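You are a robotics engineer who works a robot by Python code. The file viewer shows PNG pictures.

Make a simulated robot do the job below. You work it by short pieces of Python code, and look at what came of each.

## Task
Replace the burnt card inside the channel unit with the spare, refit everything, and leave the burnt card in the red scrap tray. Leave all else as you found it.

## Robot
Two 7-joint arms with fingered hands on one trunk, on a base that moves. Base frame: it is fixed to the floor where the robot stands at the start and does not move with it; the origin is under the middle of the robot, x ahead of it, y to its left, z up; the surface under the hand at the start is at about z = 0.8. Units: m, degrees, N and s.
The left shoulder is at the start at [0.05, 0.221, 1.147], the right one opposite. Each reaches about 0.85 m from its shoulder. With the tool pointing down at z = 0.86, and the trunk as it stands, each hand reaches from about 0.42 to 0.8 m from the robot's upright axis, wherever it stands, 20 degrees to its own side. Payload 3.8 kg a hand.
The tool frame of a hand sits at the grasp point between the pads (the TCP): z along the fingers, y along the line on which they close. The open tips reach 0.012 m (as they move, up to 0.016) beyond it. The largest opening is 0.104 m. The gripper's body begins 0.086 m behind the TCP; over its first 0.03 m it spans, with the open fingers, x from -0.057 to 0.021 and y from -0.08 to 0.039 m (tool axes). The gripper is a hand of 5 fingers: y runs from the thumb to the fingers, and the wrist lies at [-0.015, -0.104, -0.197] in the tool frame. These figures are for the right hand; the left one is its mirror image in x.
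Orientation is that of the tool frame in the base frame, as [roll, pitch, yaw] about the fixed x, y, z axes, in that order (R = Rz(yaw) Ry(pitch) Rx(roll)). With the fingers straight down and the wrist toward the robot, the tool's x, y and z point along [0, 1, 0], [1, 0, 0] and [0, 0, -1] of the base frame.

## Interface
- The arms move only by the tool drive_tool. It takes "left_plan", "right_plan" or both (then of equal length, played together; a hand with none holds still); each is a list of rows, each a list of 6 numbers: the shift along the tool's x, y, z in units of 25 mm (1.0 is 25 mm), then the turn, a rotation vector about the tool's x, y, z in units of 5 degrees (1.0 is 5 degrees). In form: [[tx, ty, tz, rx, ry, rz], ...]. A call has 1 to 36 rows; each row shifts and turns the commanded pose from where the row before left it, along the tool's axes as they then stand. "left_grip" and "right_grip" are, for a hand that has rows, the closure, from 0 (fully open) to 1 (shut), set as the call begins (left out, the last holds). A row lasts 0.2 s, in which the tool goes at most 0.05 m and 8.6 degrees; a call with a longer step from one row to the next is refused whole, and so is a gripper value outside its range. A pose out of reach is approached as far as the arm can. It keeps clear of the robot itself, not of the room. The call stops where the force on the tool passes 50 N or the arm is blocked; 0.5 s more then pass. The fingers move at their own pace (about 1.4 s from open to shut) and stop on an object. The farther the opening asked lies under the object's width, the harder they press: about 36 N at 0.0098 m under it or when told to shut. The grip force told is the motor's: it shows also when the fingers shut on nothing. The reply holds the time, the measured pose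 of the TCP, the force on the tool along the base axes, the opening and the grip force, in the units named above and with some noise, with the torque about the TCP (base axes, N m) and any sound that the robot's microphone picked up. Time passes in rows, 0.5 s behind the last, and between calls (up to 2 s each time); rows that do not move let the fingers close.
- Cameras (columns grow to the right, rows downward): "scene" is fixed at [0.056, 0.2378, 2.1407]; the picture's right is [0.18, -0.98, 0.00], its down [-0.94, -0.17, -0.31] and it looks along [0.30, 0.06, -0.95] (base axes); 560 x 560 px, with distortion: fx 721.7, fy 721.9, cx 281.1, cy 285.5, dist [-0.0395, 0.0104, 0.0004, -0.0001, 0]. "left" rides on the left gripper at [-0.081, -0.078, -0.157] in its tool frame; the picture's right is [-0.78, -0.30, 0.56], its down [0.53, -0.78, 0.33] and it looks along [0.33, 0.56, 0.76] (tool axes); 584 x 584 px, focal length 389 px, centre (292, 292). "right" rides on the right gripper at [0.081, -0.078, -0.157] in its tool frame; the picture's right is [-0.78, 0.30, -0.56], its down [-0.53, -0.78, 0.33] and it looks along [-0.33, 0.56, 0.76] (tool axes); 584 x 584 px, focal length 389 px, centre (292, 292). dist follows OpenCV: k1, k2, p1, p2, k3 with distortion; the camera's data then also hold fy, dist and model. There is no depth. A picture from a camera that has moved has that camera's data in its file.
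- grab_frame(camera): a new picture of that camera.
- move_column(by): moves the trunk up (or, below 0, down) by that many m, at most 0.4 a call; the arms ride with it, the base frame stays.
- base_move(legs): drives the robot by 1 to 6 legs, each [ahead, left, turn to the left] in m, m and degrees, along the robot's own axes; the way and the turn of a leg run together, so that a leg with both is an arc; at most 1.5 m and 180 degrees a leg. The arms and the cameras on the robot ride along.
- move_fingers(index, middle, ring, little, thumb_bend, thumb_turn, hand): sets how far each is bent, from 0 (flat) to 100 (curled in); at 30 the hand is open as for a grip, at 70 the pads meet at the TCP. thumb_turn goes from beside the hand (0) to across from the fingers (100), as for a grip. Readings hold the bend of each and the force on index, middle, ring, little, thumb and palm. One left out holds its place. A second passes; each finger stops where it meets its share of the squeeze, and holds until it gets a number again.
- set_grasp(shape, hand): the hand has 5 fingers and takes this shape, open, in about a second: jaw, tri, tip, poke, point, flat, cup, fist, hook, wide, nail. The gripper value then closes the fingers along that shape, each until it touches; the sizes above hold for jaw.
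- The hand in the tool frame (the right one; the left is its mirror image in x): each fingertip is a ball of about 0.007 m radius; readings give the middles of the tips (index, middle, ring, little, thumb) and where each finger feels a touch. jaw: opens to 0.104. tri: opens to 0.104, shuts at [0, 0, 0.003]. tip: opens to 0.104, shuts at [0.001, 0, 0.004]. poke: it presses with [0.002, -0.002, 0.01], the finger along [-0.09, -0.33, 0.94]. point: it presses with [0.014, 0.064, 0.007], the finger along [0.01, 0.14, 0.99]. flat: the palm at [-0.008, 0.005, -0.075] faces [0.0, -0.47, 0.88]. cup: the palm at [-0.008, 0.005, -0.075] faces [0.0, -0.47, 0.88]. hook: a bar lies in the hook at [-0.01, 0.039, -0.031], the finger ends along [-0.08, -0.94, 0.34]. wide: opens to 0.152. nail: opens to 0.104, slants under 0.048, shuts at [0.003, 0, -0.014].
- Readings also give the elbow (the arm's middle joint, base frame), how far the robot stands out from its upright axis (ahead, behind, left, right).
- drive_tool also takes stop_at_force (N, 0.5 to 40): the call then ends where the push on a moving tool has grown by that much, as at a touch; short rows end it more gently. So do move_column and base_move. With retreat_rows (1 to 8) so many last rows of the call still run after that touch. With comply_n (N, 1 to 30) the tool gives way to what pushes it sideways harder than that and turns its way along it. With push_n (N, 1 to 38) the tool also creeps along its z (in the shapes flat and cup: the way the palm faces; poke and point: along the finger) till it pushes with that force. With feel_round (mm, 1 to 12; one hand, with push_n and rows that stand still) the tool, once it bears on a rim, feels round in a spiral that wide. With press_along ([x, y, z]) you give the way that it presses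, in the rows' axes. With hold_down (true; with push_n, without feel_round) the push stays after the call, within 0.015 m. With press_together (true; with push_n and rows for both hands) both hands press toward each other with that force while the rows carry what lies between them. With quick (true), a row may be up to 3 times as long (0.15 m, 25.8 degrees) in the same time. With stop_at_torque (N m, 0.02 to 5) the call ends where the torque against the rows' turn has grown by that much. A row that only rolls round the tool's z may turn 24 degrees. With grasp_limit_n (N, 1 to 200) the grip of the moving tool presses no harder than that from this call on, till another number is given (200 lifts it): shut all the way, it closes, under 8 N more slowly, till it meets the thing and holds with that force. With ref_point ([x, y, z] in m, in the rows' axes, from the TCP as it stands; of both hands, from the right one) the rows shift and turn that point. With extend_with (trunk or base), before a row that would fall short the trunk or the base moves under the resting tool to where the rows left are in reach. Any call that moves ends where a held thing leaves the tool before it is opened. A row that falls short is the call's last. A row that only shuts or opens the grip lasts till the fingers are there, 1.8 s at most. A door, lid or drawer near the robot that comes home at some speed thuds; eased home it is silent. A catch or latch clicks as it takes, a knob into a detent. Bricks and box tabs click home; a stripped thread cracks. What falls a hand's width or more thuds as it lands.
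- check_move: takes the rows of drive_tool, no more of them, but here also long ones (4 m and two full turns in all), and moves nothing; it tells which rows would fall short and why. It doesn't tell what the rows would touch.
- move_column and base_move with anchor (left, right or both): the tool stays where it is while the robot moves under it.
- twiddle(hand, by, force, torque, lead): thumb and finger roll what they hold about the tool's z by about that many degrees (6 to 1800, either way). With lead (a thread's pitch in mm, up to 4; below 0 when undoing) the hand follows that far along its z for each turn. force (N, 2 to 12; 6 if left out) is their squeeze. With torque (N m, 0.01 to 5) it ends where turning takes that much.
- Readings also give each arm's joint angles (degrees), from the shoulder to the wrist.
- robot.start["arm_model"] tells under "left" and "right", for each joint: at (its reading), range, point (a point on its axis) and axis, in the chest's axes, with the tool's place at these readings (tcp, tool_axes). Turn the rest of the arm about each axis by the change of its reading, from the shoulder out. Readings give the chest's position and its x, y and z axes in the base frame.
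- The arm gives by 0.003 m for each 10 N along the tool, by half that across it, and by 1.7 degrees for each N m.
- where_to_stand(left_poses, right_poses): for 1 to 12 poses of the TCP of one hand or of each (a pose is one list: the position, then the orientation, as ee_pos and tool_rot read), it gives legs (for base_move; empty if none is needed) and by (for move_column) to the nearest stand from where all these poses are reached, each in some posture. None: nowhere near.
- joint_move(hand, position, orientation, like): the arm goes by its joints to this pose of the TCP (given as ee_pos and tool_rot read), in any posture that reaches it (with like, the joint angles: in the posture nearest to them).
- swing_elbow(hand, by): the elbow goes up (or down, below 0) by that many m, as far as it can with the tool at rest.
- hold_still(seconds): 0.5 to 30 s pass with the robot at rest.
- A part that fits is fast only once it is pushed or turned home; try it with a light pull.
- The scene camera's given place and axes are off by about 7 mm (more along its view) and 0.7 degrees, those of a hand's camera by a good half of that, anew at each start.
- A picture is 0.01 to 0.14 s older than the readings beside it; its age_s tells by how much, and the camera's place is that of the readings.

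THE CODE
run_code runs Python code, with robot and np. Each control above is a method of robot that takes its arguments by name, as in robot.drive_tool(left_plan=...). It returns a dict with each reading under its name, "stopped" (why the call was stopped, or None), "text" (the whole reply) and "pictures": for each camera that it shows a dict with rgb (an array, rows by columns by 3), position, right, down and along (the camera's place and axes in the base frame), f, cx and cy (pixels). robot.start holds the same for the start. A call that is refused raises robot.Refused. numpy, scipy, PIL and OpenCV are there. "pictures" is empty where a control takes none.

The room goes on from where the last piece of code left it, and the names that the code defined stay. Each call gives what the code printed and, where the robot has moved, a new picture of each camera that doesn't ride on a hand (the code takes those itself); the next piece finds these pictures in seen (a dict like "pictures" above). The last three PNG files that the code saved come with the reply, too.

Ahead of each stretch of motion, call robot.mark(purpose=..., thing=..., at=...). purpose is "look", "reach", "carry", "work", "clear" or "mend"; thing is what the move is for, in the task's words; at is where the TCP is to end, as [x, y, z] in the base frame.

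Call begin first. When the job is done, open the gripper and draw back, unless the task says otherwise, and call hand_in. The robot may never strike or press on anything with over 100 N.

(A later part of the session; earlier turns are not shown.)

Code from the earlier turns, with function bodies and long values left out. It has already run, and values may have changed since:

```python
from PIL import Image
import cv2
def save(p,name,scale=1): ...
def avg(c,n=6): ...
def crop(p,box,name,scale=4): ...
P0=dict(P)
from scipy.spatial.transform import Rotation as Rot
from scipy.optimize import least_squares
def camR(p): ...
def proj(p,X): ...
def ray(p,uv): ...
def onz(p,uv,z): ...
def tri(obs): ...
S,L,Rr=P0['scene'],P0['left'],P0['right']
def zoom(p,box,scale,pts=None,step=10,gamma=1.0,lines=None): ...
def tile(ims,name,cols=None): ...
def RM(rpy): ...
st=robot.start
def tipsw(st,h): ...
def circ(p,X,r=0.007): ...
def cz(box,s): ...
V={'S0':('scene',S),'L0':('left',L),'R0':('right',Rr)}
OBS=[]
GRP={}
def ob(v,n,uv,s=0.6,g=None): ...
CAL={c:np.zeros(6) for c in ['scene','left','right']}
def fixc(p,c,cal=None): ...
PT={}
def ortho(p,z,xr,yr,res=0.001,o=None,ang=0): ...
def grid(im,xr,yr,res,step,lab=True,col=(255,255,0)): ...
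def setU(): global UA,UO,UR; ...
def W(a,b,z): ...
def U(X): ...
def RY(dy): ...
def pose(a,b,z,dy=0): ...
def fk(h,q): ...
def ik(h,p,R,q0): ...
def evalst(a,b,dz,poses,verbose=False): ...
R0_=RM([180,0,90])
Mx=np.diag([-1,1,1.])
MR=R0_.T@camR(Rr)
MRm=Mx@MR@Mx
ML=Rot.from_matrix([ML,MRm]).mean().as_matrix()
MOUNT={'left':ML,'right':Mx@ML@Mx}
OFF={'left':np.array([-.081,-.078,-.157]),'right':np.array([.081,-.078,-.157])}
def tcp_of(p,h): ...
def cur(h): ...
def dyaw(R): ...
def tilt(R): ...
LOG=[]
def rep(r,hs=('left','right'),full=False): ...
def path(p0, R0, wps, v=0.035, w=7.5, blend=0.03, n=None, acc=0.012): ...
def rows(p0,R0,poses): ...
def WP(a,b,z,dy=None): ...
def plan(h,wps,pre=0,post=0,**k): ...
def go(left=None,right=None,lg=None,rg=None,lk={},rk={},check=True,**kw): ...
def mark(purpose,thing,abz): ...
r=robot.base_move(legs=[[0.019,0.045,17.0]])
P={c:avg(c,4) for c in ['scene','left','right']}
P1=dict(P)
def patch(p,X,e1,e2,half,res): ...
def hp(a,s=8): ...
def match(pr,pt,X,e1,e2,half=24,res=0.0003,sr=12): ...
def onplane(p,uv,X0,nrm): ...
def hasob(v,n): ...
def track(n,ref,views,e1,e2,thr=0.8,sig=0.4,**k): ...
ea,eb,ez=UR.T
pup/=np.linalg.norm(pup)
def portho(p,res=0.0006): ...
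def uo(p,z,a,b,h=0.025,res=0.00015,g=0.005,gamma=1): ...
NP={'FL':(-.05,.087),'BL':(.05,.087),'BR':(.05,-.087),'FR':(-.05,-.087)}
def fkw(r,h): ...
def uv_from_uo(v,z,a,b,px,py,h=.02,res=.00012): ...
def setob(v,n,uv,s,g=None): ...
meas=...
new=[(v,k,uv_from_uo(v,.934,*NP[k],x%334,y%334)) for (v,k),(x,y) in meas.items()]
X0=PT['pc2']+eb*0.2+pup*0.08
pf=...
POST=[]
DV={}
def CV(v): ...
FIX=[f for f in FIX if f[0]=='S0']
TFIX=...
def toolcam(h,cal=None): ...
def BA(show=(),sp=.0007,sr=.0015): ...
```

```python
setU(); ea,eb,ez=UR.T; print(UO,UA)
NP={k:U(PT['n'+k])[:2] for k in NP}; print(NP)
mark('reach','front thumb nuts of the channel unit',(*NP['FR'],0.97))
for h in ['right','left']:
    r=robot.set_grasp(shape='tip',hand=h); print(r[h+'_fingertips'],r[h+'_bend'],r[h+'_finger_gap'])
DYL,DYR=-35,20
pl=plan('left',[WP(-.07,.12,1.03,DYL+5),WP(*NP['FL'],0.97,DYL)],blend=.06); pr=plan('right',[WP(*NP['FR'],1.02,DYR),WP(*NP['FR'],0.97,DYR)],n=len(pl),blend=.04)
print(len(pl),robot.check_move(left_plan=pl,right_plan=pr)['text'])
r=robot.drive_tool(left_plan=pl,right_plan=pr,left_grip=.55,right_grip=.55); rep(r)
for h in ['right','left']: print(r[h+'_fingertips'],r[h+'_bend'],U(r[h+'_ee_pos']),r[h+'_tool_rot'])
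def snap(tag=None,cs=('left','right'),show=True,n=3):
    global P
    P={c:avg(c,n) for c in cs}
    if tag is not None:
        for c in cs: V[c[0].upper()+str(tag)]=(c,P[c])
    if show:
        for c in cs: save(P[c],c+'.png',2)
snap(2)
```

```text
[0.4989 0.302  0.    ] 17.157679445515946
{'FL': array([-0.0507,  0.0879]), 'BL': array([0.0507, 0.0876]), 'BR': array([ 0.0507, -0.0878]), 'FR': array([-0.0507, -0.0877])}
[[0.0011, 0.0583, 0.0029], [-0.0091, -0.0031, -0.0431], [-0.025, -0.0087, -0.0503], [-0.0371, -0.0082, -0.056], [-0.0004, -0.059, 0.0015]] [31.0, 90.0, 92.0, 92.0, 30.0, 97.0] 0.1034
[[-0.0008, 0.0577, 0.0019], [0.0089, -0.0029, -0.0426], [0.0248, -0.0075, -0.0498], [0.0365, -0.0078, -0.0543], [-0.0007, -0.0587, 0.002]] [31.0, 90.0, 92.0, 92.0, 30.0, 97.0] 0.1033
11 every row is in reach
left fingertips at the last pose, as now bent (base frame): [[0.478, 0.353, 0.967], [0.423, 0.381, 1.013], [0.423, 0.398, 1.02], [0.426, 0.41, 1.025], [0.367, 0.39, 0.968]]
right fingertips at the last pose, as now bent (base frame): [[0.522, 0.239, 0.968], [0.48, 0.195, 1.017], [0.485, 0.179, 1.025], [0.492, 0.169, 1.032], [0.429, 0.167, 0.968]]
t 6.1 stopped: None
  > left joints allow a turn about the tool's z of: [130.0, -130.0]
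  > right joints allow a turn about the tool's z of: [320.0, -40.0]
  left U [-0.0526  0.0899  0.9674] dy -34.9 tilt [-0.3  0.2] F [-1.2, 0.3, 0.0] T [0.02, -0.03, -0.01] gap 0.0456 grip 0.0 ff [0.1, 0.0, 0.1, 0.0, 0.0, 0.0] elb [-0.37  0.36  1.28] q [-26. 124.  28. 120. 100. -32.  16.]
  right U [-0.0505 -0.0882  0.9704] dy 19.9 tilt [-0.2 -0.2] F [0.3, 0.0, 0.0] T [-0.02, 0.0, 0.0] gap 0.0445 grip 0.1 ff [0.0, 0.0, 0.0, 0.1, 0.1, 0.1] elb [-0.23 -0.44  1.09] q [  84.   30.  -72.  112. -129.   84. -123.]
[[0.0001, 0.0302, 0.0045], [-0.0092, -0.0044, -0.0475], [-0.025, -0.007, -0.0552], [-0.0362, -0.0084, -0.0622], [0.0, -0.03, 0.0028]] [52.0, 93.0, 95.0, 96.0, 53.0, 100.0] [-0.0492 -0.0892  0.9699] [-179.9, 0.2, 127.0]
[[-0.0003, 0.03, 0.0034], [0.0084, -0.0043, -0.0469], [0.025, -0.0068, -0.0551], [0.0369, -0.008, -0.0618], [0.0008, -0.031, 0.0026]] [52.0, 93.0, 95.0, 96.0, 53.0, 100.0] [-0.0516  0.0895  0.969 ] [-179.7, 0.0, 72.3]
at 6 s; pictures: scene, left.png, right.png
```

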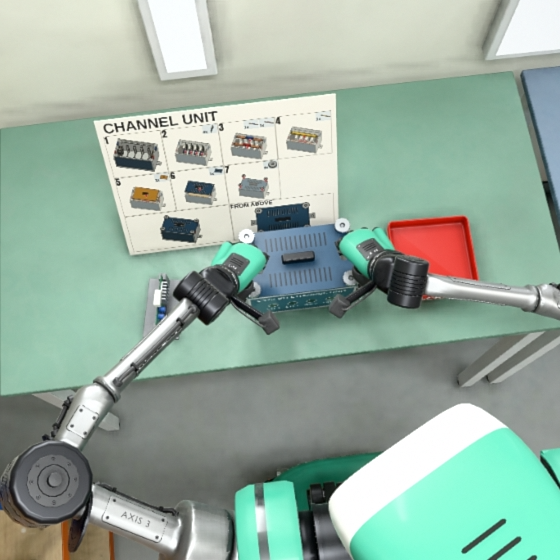

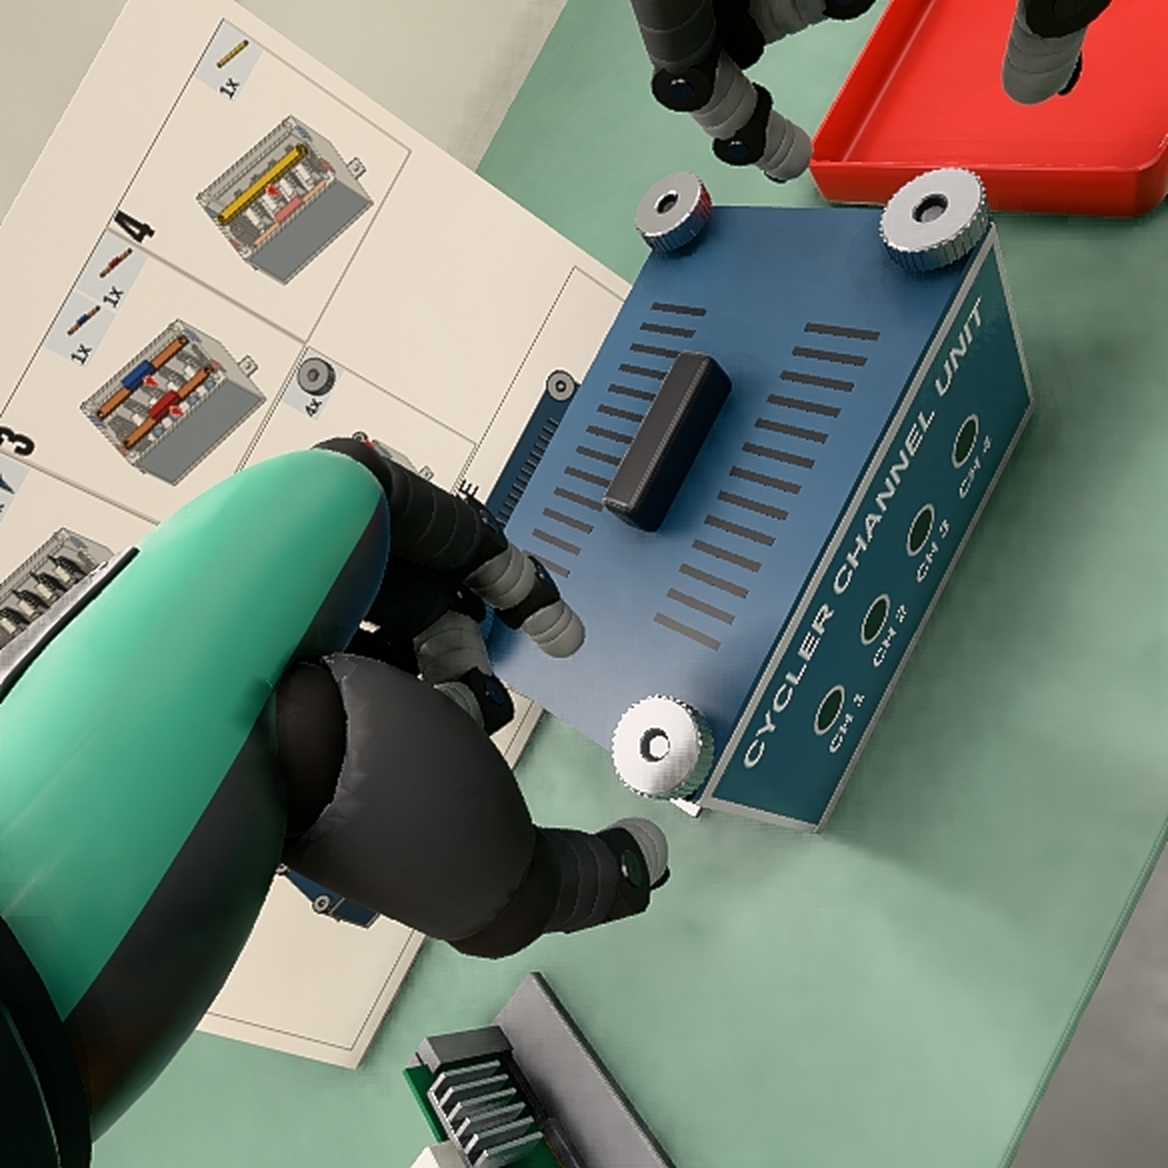

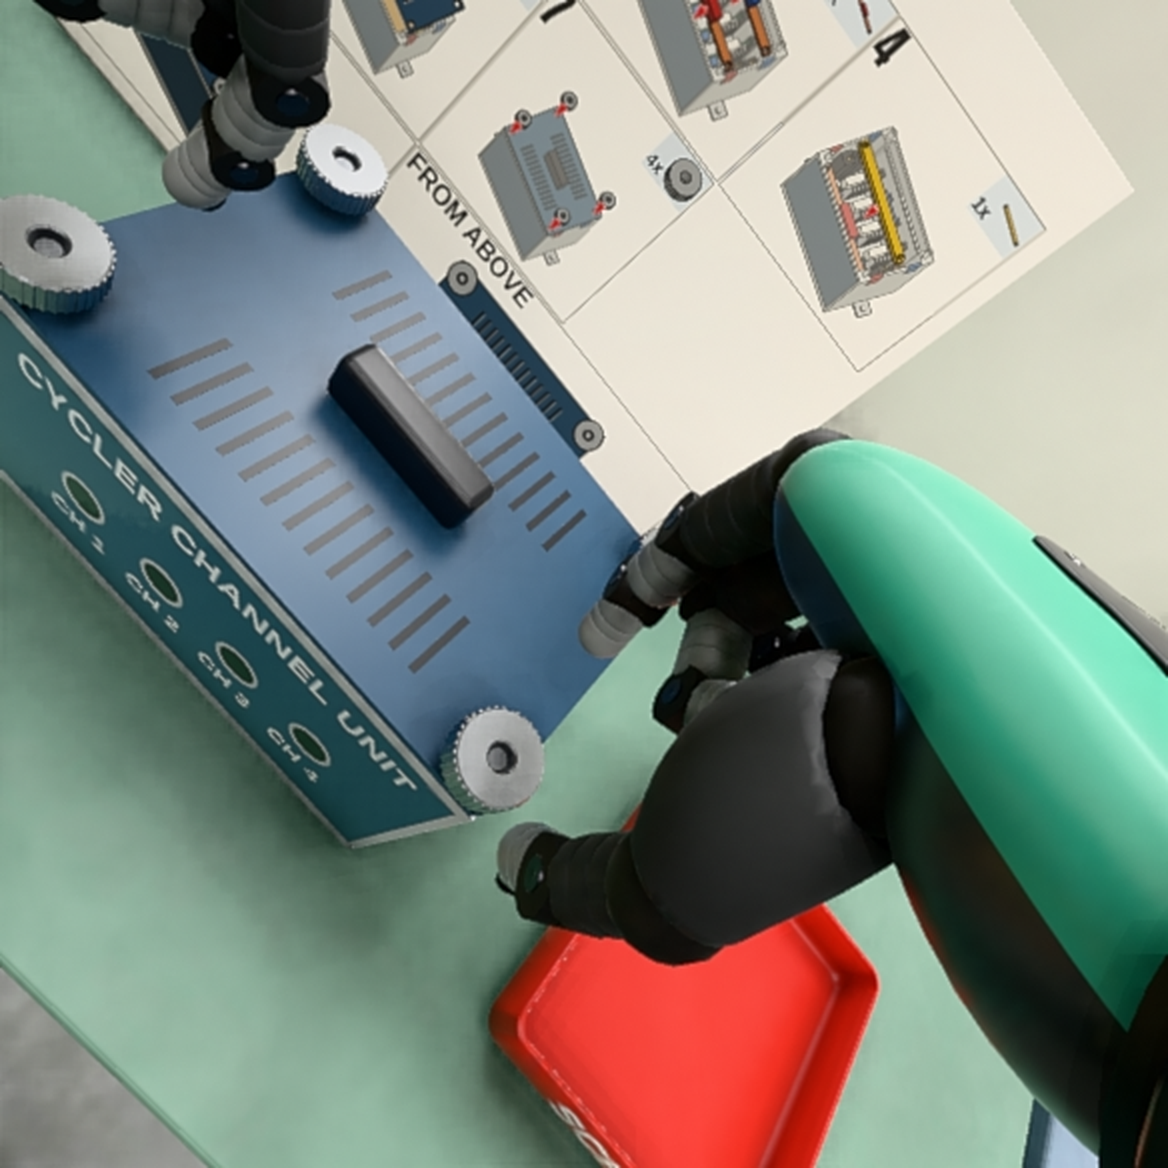

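```python
SL=['sb1f','sb1n','sb13f','sb13n','sf1f','sf1n','sf13f','sf13n']
def trackall(views,lid=True):
    g=[]
    if lid:
        for n in SL: g+=[(n,x) for x in track(n,'R1',views,ea,eb,thr=.9,sig=.3,half=22,sr=11)]
    for n,ref in POST: g+=[(n,x) for x in track(n,ref,views,eb,pup,thr=.9,sig=.3,half=30,res=.0005,sr=10)]
    print(len(g),'matches',[ (n,x[0]) for n,x in g])
for n in SL: 
    OBS[:]=[(o[0],o[1],o[2],0.35) if o[1]==n and o[0][0]!='S' else o for o in OBS]
trackall(['L2','R2'])
BA(show=('n',))
tile([uo(CV(v),.933,*NP[k],h=.02,res=.00012,g=.01) for v in ['L2','R2'] for k in NP],'b.png',4)
def tipc(p,h,tips,pv):
    pos,R=tcp_of(pv,h); return [circ(p,pos+R@np.array(t)) for t in tips]
r=LOG[-1]
lines={}
for c in ['left','right']:
    v=c[0].upper()+'2'; lines[c]=sum([tipc(CV(v),h,[r[h+'_fingertips'][i] for i in (0,4)],fixc(P[h],'x',{'x':DV[h[0].upper()+'2']})) for h in ['left','right']],[])
tile([zoom(P['left'],(240,280,360,460),4,lines=lines['left'],gamma=.7),zoom(P['right'],(224,280,344,460),4,lines=lines['right'],gamma=.7),zoom(P['left'],(350,0,560,110),4,lines=lines['left'],gamma=.7),zoom(P['right'],(40,30,160,140),4,lines=lines['right'],gamma=.7)],'a.png',2)
```

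```text
22 matches [('sb1f', 'R2'), ('sb1n', 'R2'), ('sb13f', 'L2'), ('sb13f', 'R2'), ('sb13n', 'L2'), ('sb13n', 'R2'), ('sf1f', 'L2'), ('sf1f', 'R2'), ('sf1n', 'L2'), ('sf1n', 'R2'), ('sf13f', 'L2'), ('sf13f', 'R2'), ('sf13n', 'L2'), ('sf13n', 'R2'), ('p_t4', 'L2'), ('p_tF', 'R2'), ('p_tV', 'R2'), ('p_b3', 'L2'), ('p_b4', 'L2'), ('p_b4', 'R2'), ('p_n7', 'L2'), ('p_n7', 'R2')]
scene [ -1.81  -3.83 -10.75] [ 0.07 -0.55  0.42] sd [3.3 3.7 3.7]
left [ 0.48 -0.69 -2.2 ] [0.01 0.04 0.2 ] sd [0.6 0.7 1. ]
right [ 0.81 -0.32  1.55] [0.04 0.09 0.42] sd [0.6 0.7 1.1]
L0 [-0.65 -0.06 -0.85] [-0.    0.07 -0.03]
R0 [0.34 0.4  0.01] [ 0.03 -0.03  0.02]
L1 [-0.18 -0.2   0.19] [-0.02  0.02  0.01]
R1 [ 0.53 -0.11 -0.14] [-0.04  0.01 -0.01]
L2 [ 0.13 -0.55  0.57] [-0.03 -0.07 -0.  ]
R2 [0.03 0.45 0.08] [ 0.06 -0.03 -0.01]
nBL [0.0517 0.0878 0.9317] [1.3 0.8 1.6]
nBR [ 0.0516 -0.0881  0.9317] [1.3 0.7 1.6]
nFL [-0.05    0.088   0.9317] [1.  0.7 1.6]
nFR [-0.0501 -0.088   0.9317] [1.  0.6 1.6]
[('S0', 'trFL', array([1.5, 1.2])), ('left', 'tfix', array([-1.6, -1.7])), ('right', 'tfix', array([0.5, 1.6])), ('right', 'tfix', array([1.6, 1.7]))]
at 6 s; pictures: b.png, a.png
```

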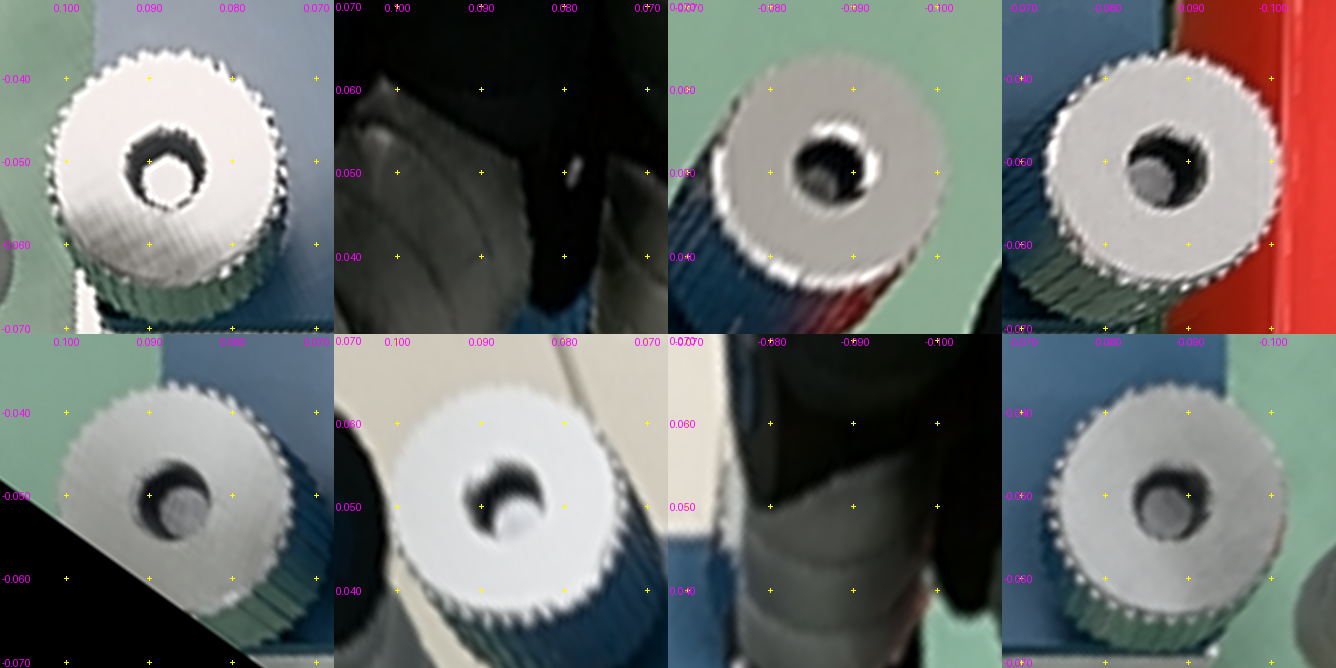

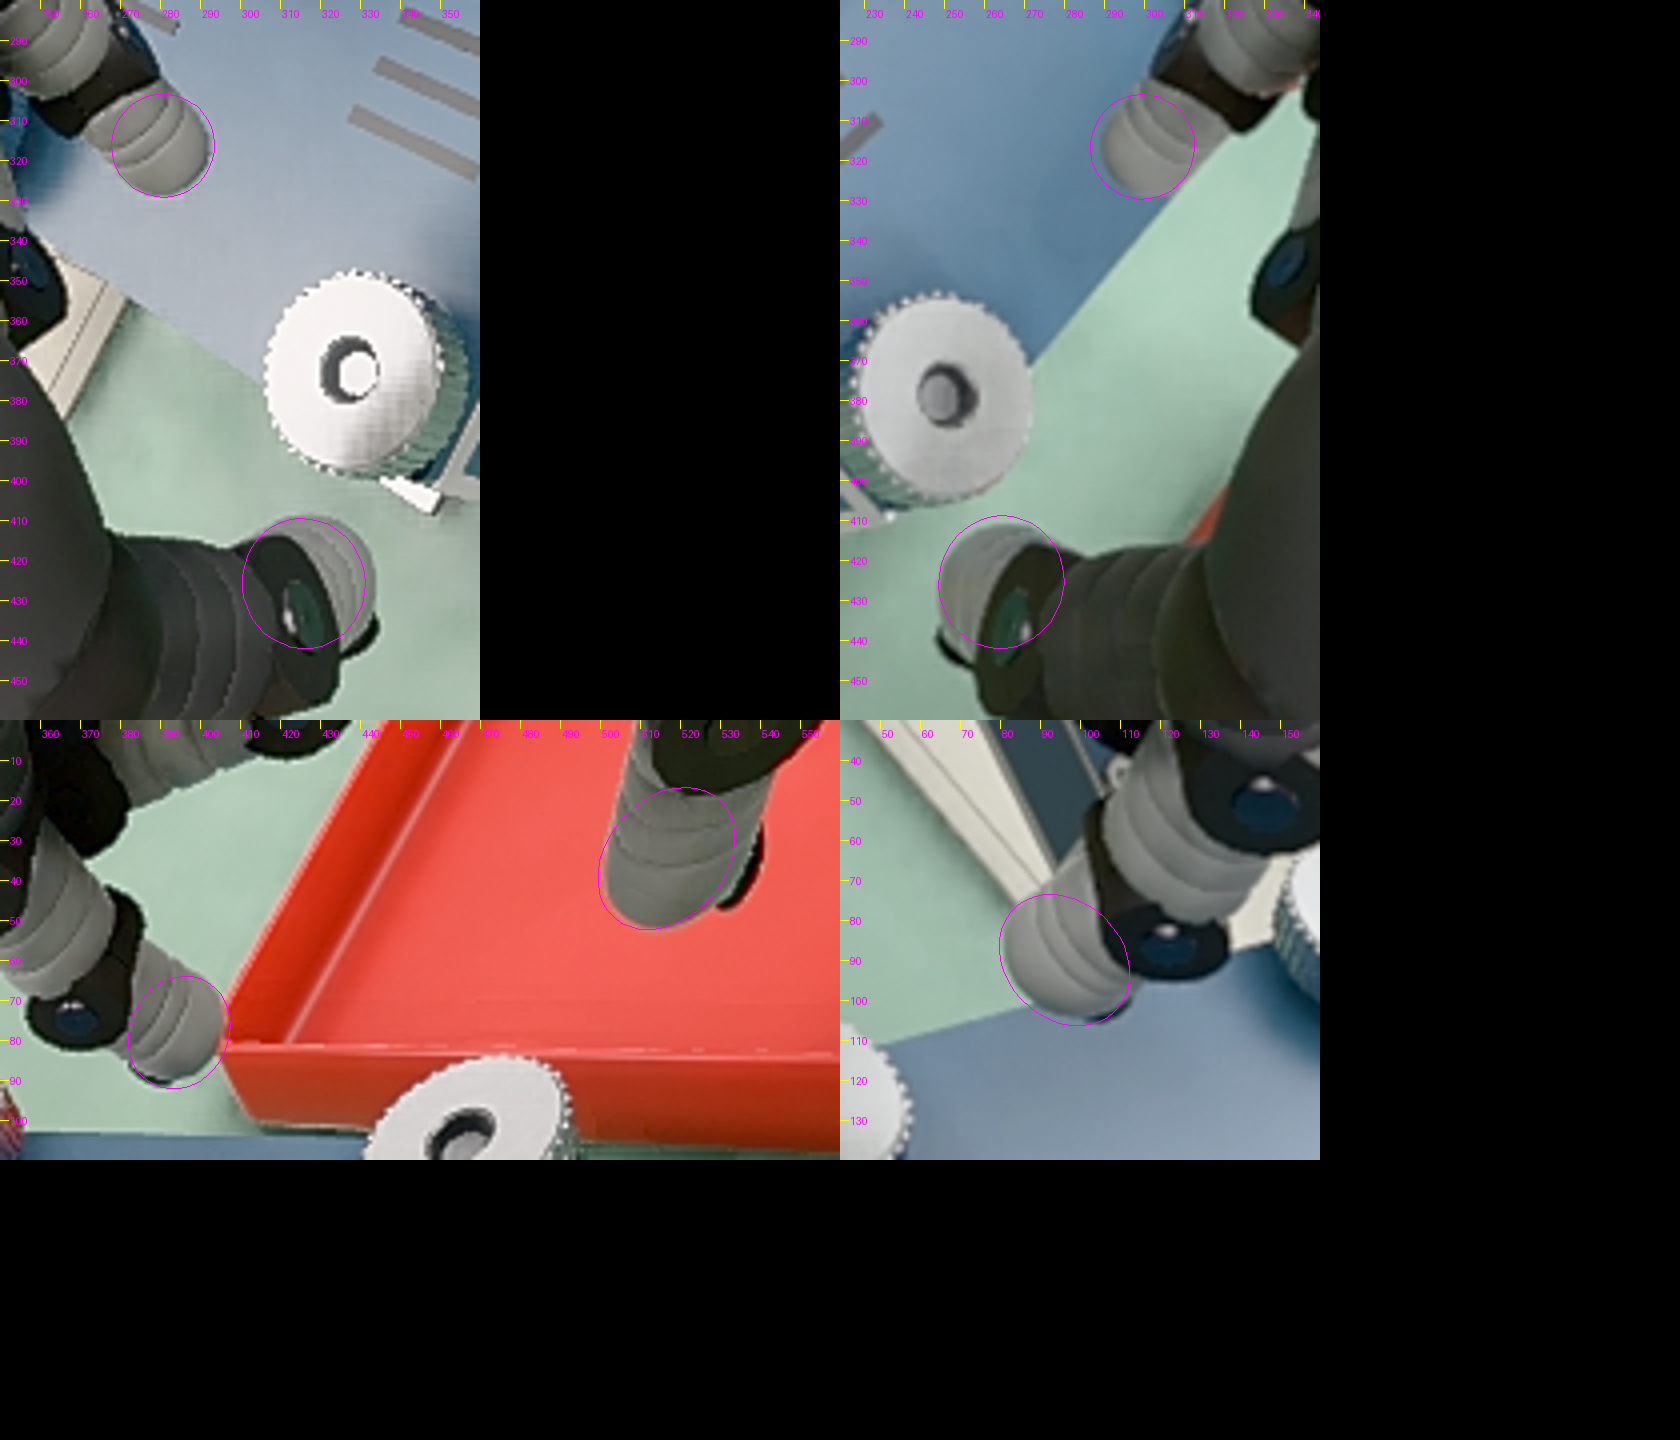

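```python
meas={('L2','FL'):(165,167),('L2','BR'):(833,168),('L2','FR'):(1165,168),('R2','FL'):(175,501),('R2','BL'):(505,500),('R2','FR'):(1171,502)}
new=[(v,k,uv_from_uo(v,.933,*NP[k],x%334,y%334)) for (v,k),(x,y) in meas.items()]
for v,k,uv in new: setob(v,'n'+k,uv,.4)
OBS[:]=[o for o in OBS if not o[1].startswith('led') and not o[1].startswith('tr')]
FRONT=[]
for i,(b,z) in enumerate([(.054,.853),(.018,.853),(-.018,.853),(-.054,.853),(.075,.893),(.04,.893),(0,.893),(-.04,.893),(-.075,.893)]):
    n='f%d'%i; X=W(-.0605,b,z); PT[n]=X; setob('L2',n,proj(CV('L2'),X)[0],.3); FRONT.append((n,'L2'))
    print(n,track(n,'L2',['L0','R2','L1'],eb,ez,thr=.8,sig=.4,half=26,res=.0005,sr=12))
BA(show=('n','f','sf','b'))
LM=[(n,ref,eb,pup,.0005,30) for n,ref in POST]+[(n,'L2',eb,ez,.0005,26) for n,ref in FRONT if sum(o[1]==n for o in OBS)>1]+[(n,'R2',eb,ez,.0005,26) for n,ref in FRONT if hasob('R2',n)]
LML=[(n,'R1',ea,eb,.0003,22) for n in SL]
LID_ON=True
def locate(h,p=None,verbose=True,thr=.86):
    p=p or avg(h,2); q=fixc(p,h); ob_={}
    for n,ref,e1,e2,res,half in LM+(LML if LID_ON else []):
        uv=[o[2] for o in OBS if o[0]==ref and o[1]==n][0]; X=onplane(CV(ref),uv,PT[n],np.cross(e1,e2))
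        if (X-q['position'])@q['along']<.05: continue
        u,c=match(CV(ref),q,X,e1,e2,half=half,res=res,sr=10)
        if u is not None and c>thr and c>ob_.get(n,(0,0))[1]: ob_[n]=(u,c)
    if ob_:
        X=np.array([PT[n] for n in ob_]);uv=np.array([o[0] for o in ob_.values()])
        f=lambda d:np.r_[((proj(fixc(q,'x',{'x':d}),X)-uv)/.35).ravel(),d/np.array([.0008]*3+[.0015]*3)]
        s=least_squares(f,np.zeros(6),x_scale=.001,loss='soft_l1',f_scale=1.5); d=s.x; rms=np.sqrt(np.mean(f(d)[:-6]**2))*.35
    else: d=np.zeros(6);rms=0
    pc=fixc(p,'x',{'x':d}); pos,R=tcp_of(pc,h); P[h]=p; CAM[h]=fixc(pc,h)
    if verbose: print('  loc',h,U(pos).round(4),'dy %.2f'%dyaw(R),tilt(R).round(2),'n',len(ob_),'rms %.2f'%rms,'raw',U(tcp_of(p,h)[0]).round(4))
    return pos,R
CAM={}
def cur(h): return locate(h,verbose=False)
for h in ['left','right']: locate(h)
```

```text
f0 [('L0', 0.96), ('R2', 0.95)]
f1 [('L0', 0.95), ('R2', 0.94)]
f2 [('L0', 0.96), ('R2', 0.95)]
f3 [('L0', 0.97), ('R2', 0.95)]
f4 [('L0', 0.92)]
f5 [('L0', 0.91), ('R2', 0.89)]
f6 [('L0', 0.9), ('R2', 0.93)]
f7 [('L0', 0.88), ('R2', 0.9)]
f8 [('L0', 0.91), ('R2', 0.93)]
scene [-1.13 -3.49 -9.88] [ 0.08 -0.58  0.41] sd [3.3 3.7 3.7]
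left [ 0.46 -0.94 -2.21] [-0.04  0.04  0.2 ] sd [0.6 0.7 1. ]
right [ 0.91 -0.49  1.52] [-0.    0.05  0.4 ] sd [0.6 0.6 1.1]
L0 [-0.62 -0.   -0.79] [-0.01  0.08 -0.04]
R0 [0.27 0.34 0.11] [ 0.03 -0.02  0.02]
L1 [-0.16 -0.22  0.26] [-0.02  0.02  0.  ]
R1 [ 0.59 -0.11 -0.18] [-0.03  0.01 -0.  ]
L2 [ 0.12 -0.62  0.47] [-0.02 -0.07  0.01]
R2 [0.04 0.56 0.02] [ 0.07 -0.03 -0.01]
bFL [-0.0597  0.0979  0.799 ] [1.6 1.2 4.6]
bFR [-0.0611 -0.099   0.799 ] [2.  1.2 4.5]
f0 [-0.0617  0.0542  0.856 ] [0.9 0.7 2. ]
f1 [-0.0618  0.0186  0.8561] [1.  0.6 2. ]
f2 [-0.0618 -0.0169  0.8562] [1.  0.6 2. ]
f3 [-0.0618 -0.0525  0.8562] [1.  0.6 2.1]
f4 [-0.0611  0.075   0.8942] [12.5  5.2 30.8]
f5 [-0.0616  0.0403  0.8955] [0.9 0.6 1.8]
f6 [-0.0617  0.0008  0.8956] [0.9 0.6 1.8]
f7 [-0.0616 -0.0388  0.8955] [1.  0.6 1.8]
f8 [-0.0616 -0.0734  0.8956] [1.  0.6 1.8]
nBL [0.0517 0.0879 0.9317] [1.2 0.8 1.5]
nBR [ 0.0515 -0.0881  0.9317] [1.3 0.7 1.5]
nFL [-0.05    0.0881  0.9317] [0.9 0.7 1.5]
nFR [-0.0501 -0.088   0.9317] [1.  0.6 1.5]
sf13f [-0.0203 -0.0541  0.917 ] [1.  0.6 1.6]
sf13n [-0.0461 -0.0542  0.917 ] [0.9 0.6 1.6]
sf1f [-0.0202  0.054   0.917 ] [1.  0.6 1.6]
sf1n [-0.0459  0.0544  0.9171] [0.9 0.6 1.6]
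[('left', 'tfix', array([-0.8,  1.3])), ('left', 'tfix', array([-1.6, -1.6])), ('right', 'tfix', array([-0.3,  1.4])), ('right', 'tfix', array([0.6, 1.6])), ('right', 'tfix', array([1.5, 1.7]))]
  loc left [-0.0523  0.0893  0.9681] dy -34.85 [-0.21  0.17] n 19 rms 0.06 raw [-0.0526  0.0899  0.9674]
  loc right [-0.0504 -0.0875  0.9704] dy 19.91 [-0.11 -0.15] n 20 rms 0.07 raw [-0.0505 -0.0882  0.9704]
at 6 s; pictures: none, as the robot has not moved
```

```python
setU(); ea,eb,ez=UR.T; NP={k:U(PT['n'+k])[:2] for k in NP}; print(UO,UA,NP)
ZN=0.9310
mark('reach','front thumb nuts of the channel unit',(*NP['FR'],ZN))
r=go(left=[WP(*NP['FL'],ZN,DYL)],right=[WP(*NP['FR'],ZN,DYR)],lk=dict(v=.012,acc=.005),rk=dict(v=.012,acc=.005),lg=.6,rg=.6)
for h in ['right','left']: print(r[h+'_fingertips'],U(r[h+'_ee_pos'])); locate(h)
tile([zoom(P['left'],(150,150,450,450),3,gamma=.8),zoom(P['right'],(134,150,434,450),3,gamma=.8),zoom(P['left'],(284,0,584,300),3,gamma=.8),zoom(P['right'],(0,0,300,300),3,gamma=.8)],'a.png',2)
```

```text
[0.4996 0.3022 0.    ] 17.107917077896932 {'FL': array([-0.0508,  0.088 ]), 'BL': array([0.0508, 0.088 ]), 'BR': array([ 0.0508, -0.088 ]), 'FR': array([-0.0508, -0.088 ])}
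t 7.7 stopped: None
  > left joints allow a turn about the tool's z of: [0.0, 0.0]
  > right joints allow a turn about the tool's z of: [320.0, -40.0]
  left U [-0.0503  0.0868  0.9321] dy -35.3 tilt [ 0.4 -0.3] F [-0.1, 1.1, -0.1] T [0.02, 0.0, -0.01] gap 0.0417 grip 0.1 ff [0.0, 0.0, 0.0, 0.0, 0.0, 0.0] elb [-0.36  0.35  1.27] q [-30. 126.  26. 119.  94. -26.  20.]
  right U [-0.0518 -0.0873  0.9309] dy 19.9 tilt [-0.1 -0.2] F [-0.1, -0.4, -0.3] T [-0.02, 0.02, 0.0] gap 0.0395 grip 0.1 ff [0.0, 0.0, 0.1, 0.0, 0.1, 0.1] elb [-0.24 -0.45  1.08] q [  81.   31.  -76.  113. -133.   81. -122.]
[[0.0001, 0.0272, 0.0036], [-0.0091, -0.0033, -0.0466], [-0.025, -0.007, -0.0552], [-0.0362, -0.0084, -0.0622], [0.0006, -0.0292, 0.0026]] [-0.051  -0.0874  0.9308]
  loc right [-0.0518 -0.0873  0.9309] dy 19.95 [-0.07 -0.15] n 20 rms 0.09 raw [-0.0505 -0.0873  0.9304]
[[0.0, 0.0278, 0.0041], [0.0084, -0.0043, -0.0469], [0.025, -0.0068, -0.0551], [0.0369, -0.008, -0.0618], [0.0, -0.0288, 0.0027]] [-0.0492  0.0871  0.9328]
  loc left [-0.0503  0.0868  0.9321] dy -35.28 [ 0.35 -0.34] n 18 rms 0.08 raw [-0.0499  0.087   0.931 ]
at 8 s; pictures: scene, a.png
```

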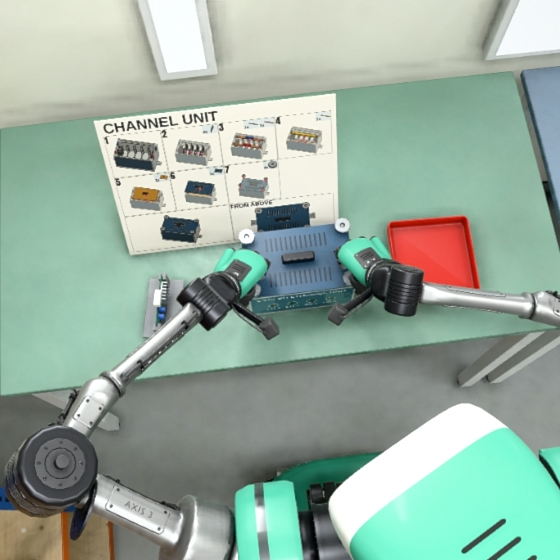

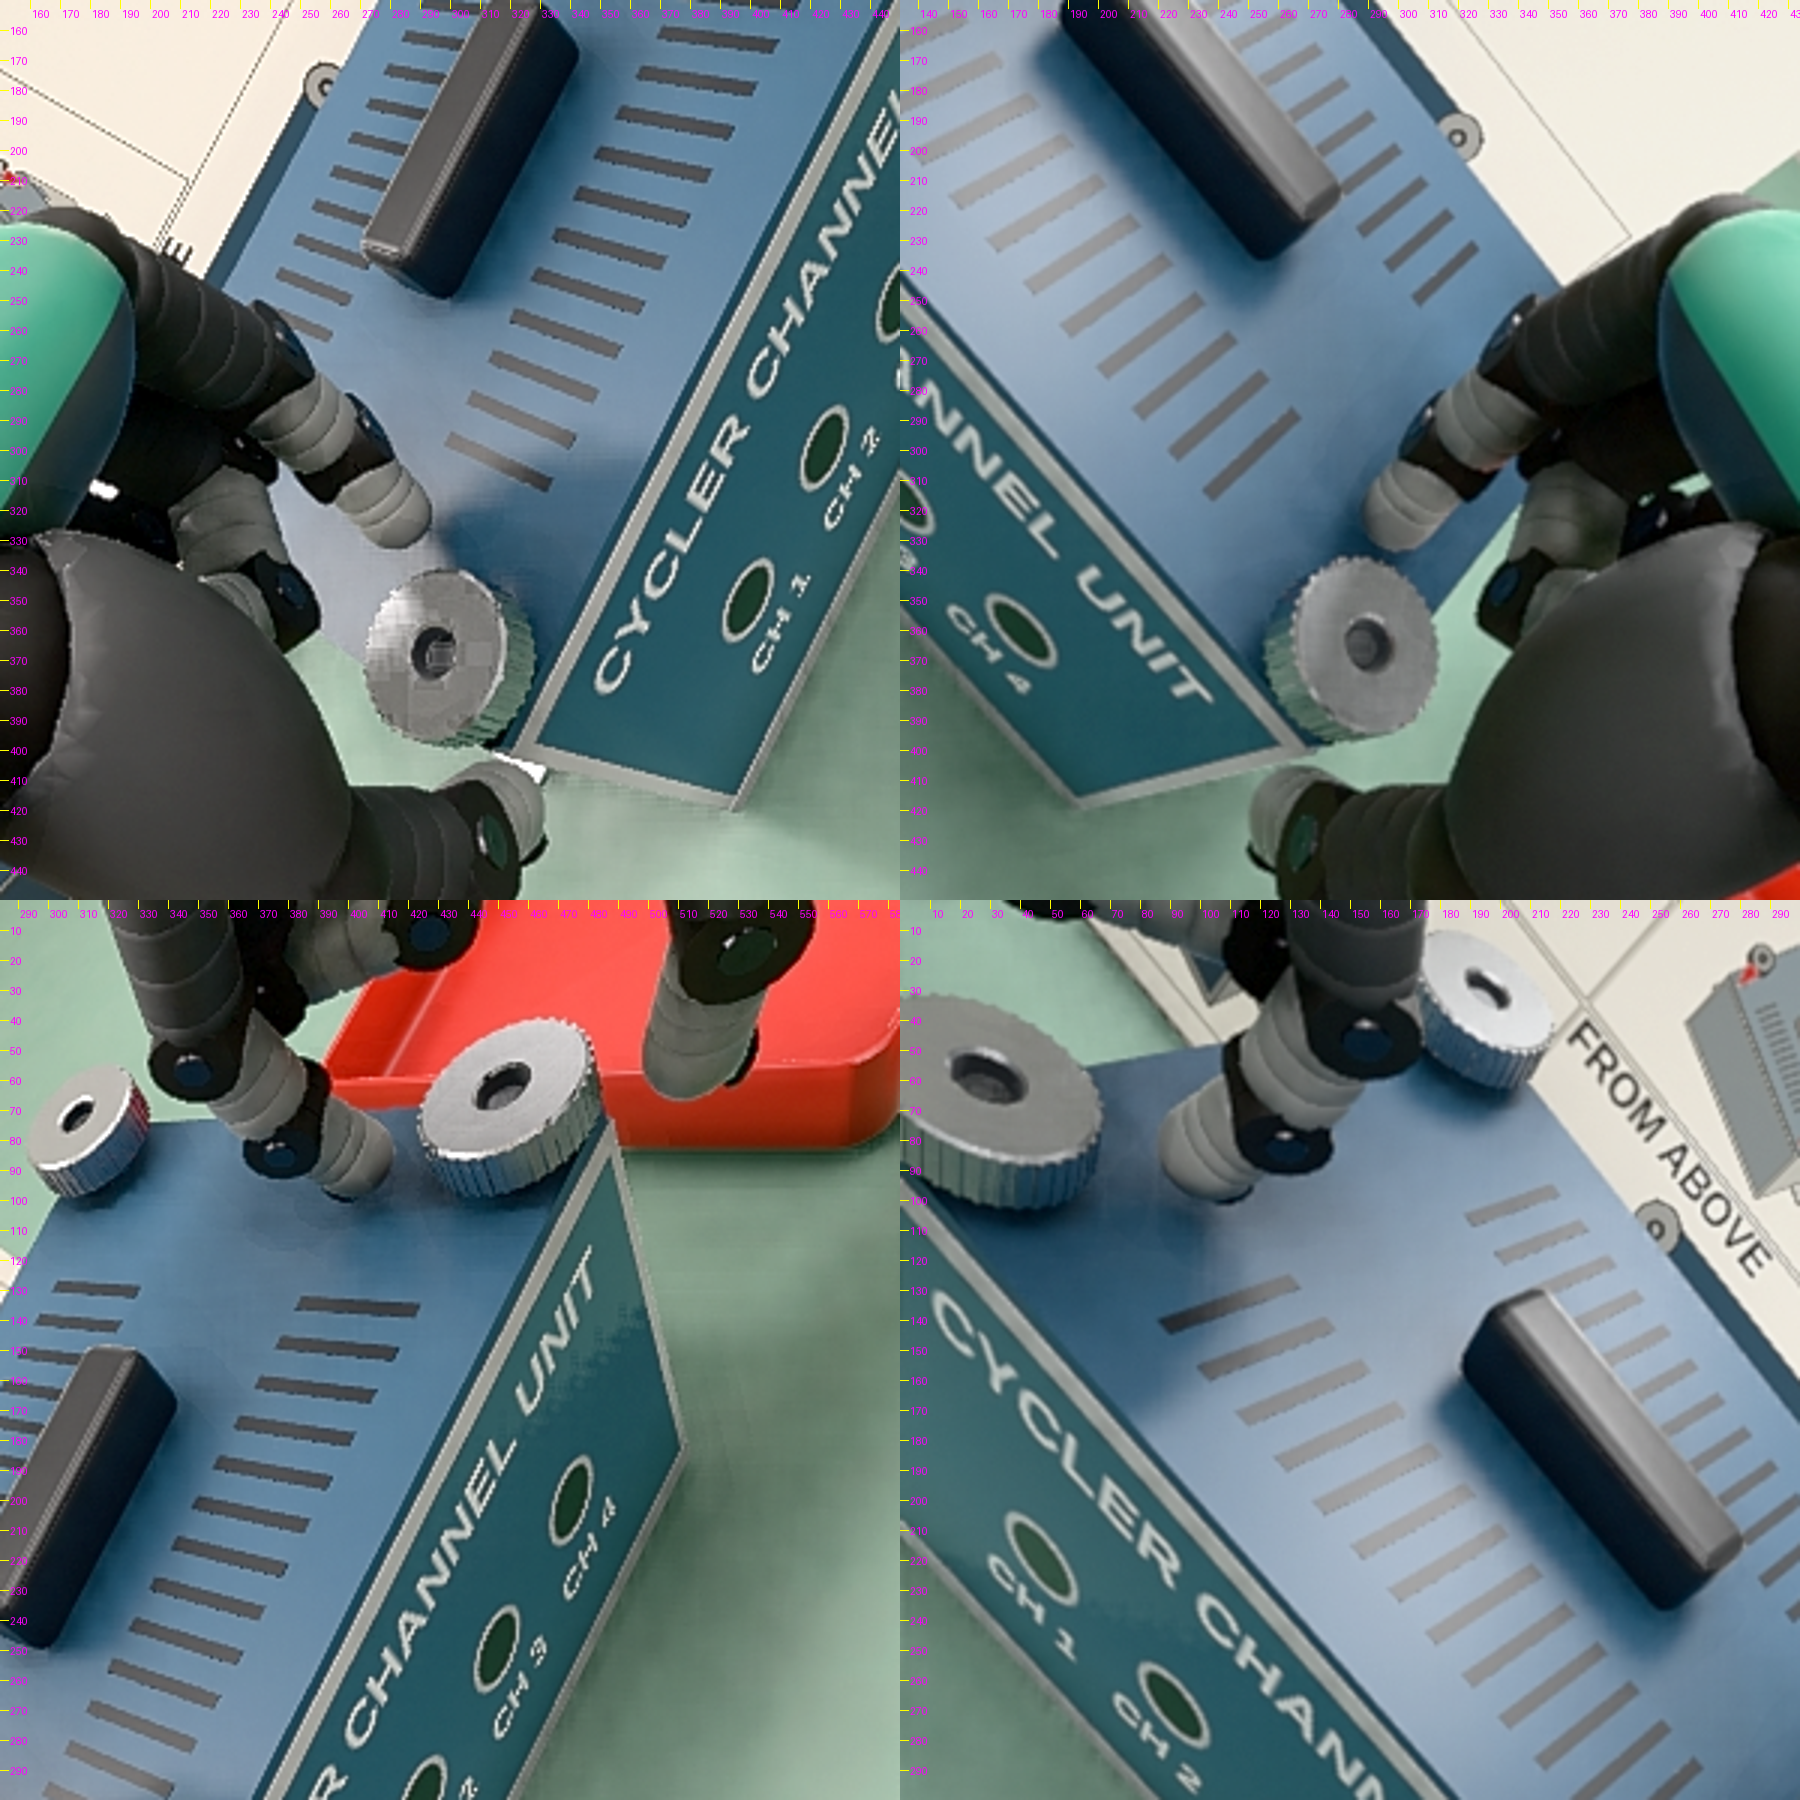

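```python
mark('work','front right thumb nut: unscrew',(*NP['FR'],ZN+.003))
r=robot.twiddle(hand='right',by=-720,lead=-1.5); rep(r,['right'])
print(r['right_fingertips'])
for h in ['right','left']: locate(h)
tile([zoom(P['right'],(210,280,360,450),5,gamma=.8),zoom(P['left'],(370,0,540,130),5,gamma=.8)]+[uo(CAM[h],.9317,*NP['FR'],h=.03,res=.0001,g=.01) for h in ['right','left']],'a.png',2)
```

```text
t 68.5 stopped: None
  > left_mean force: [0.05, 0.14, -0.06]
  > right_mean force: [-0.14, -0.05, -0.5]
  > fingers rolled: -720.0
  > strokes: 5
  right U [-0.0512 -0.0875  0.9347] dy 20.6 tilt [ 0.8 -0.8] F [0.8, 0.3, -0.6] T [0.0, -0.01, -0.01] gap 0.0297 grip 0.1 ff [0.0, 0.0, 0.1, 0.0, 0.1, 0.0] elb [-0.24 -0.42  1.26] q [ 124.   26. -119.  113. -114.   52. -102.]
[[-0.0006, 0.0227, 0.0045], [-0.0091, -0.0033, -0.0466], [-0.0251, -0.0068, -0.056], [-0.0362, -0.0084, -0.0622], [0.0002, -0.0236, 0.0024]]
  loc right [-0.0512 -0.0875  0.9347] dy 20.63 [ 0.78 -0.83] n 20 rms 0.11 raw [-0.0503 -0.0866  0.935 ]
  loc left [-0.0502  0.0869  0.9318] dy -35.26 [ 0.35 -0.35] n 18 rms 0.09 raw [-0.0497  0.087   0.9306]
at 69 s; pictures: scene, a.png
```

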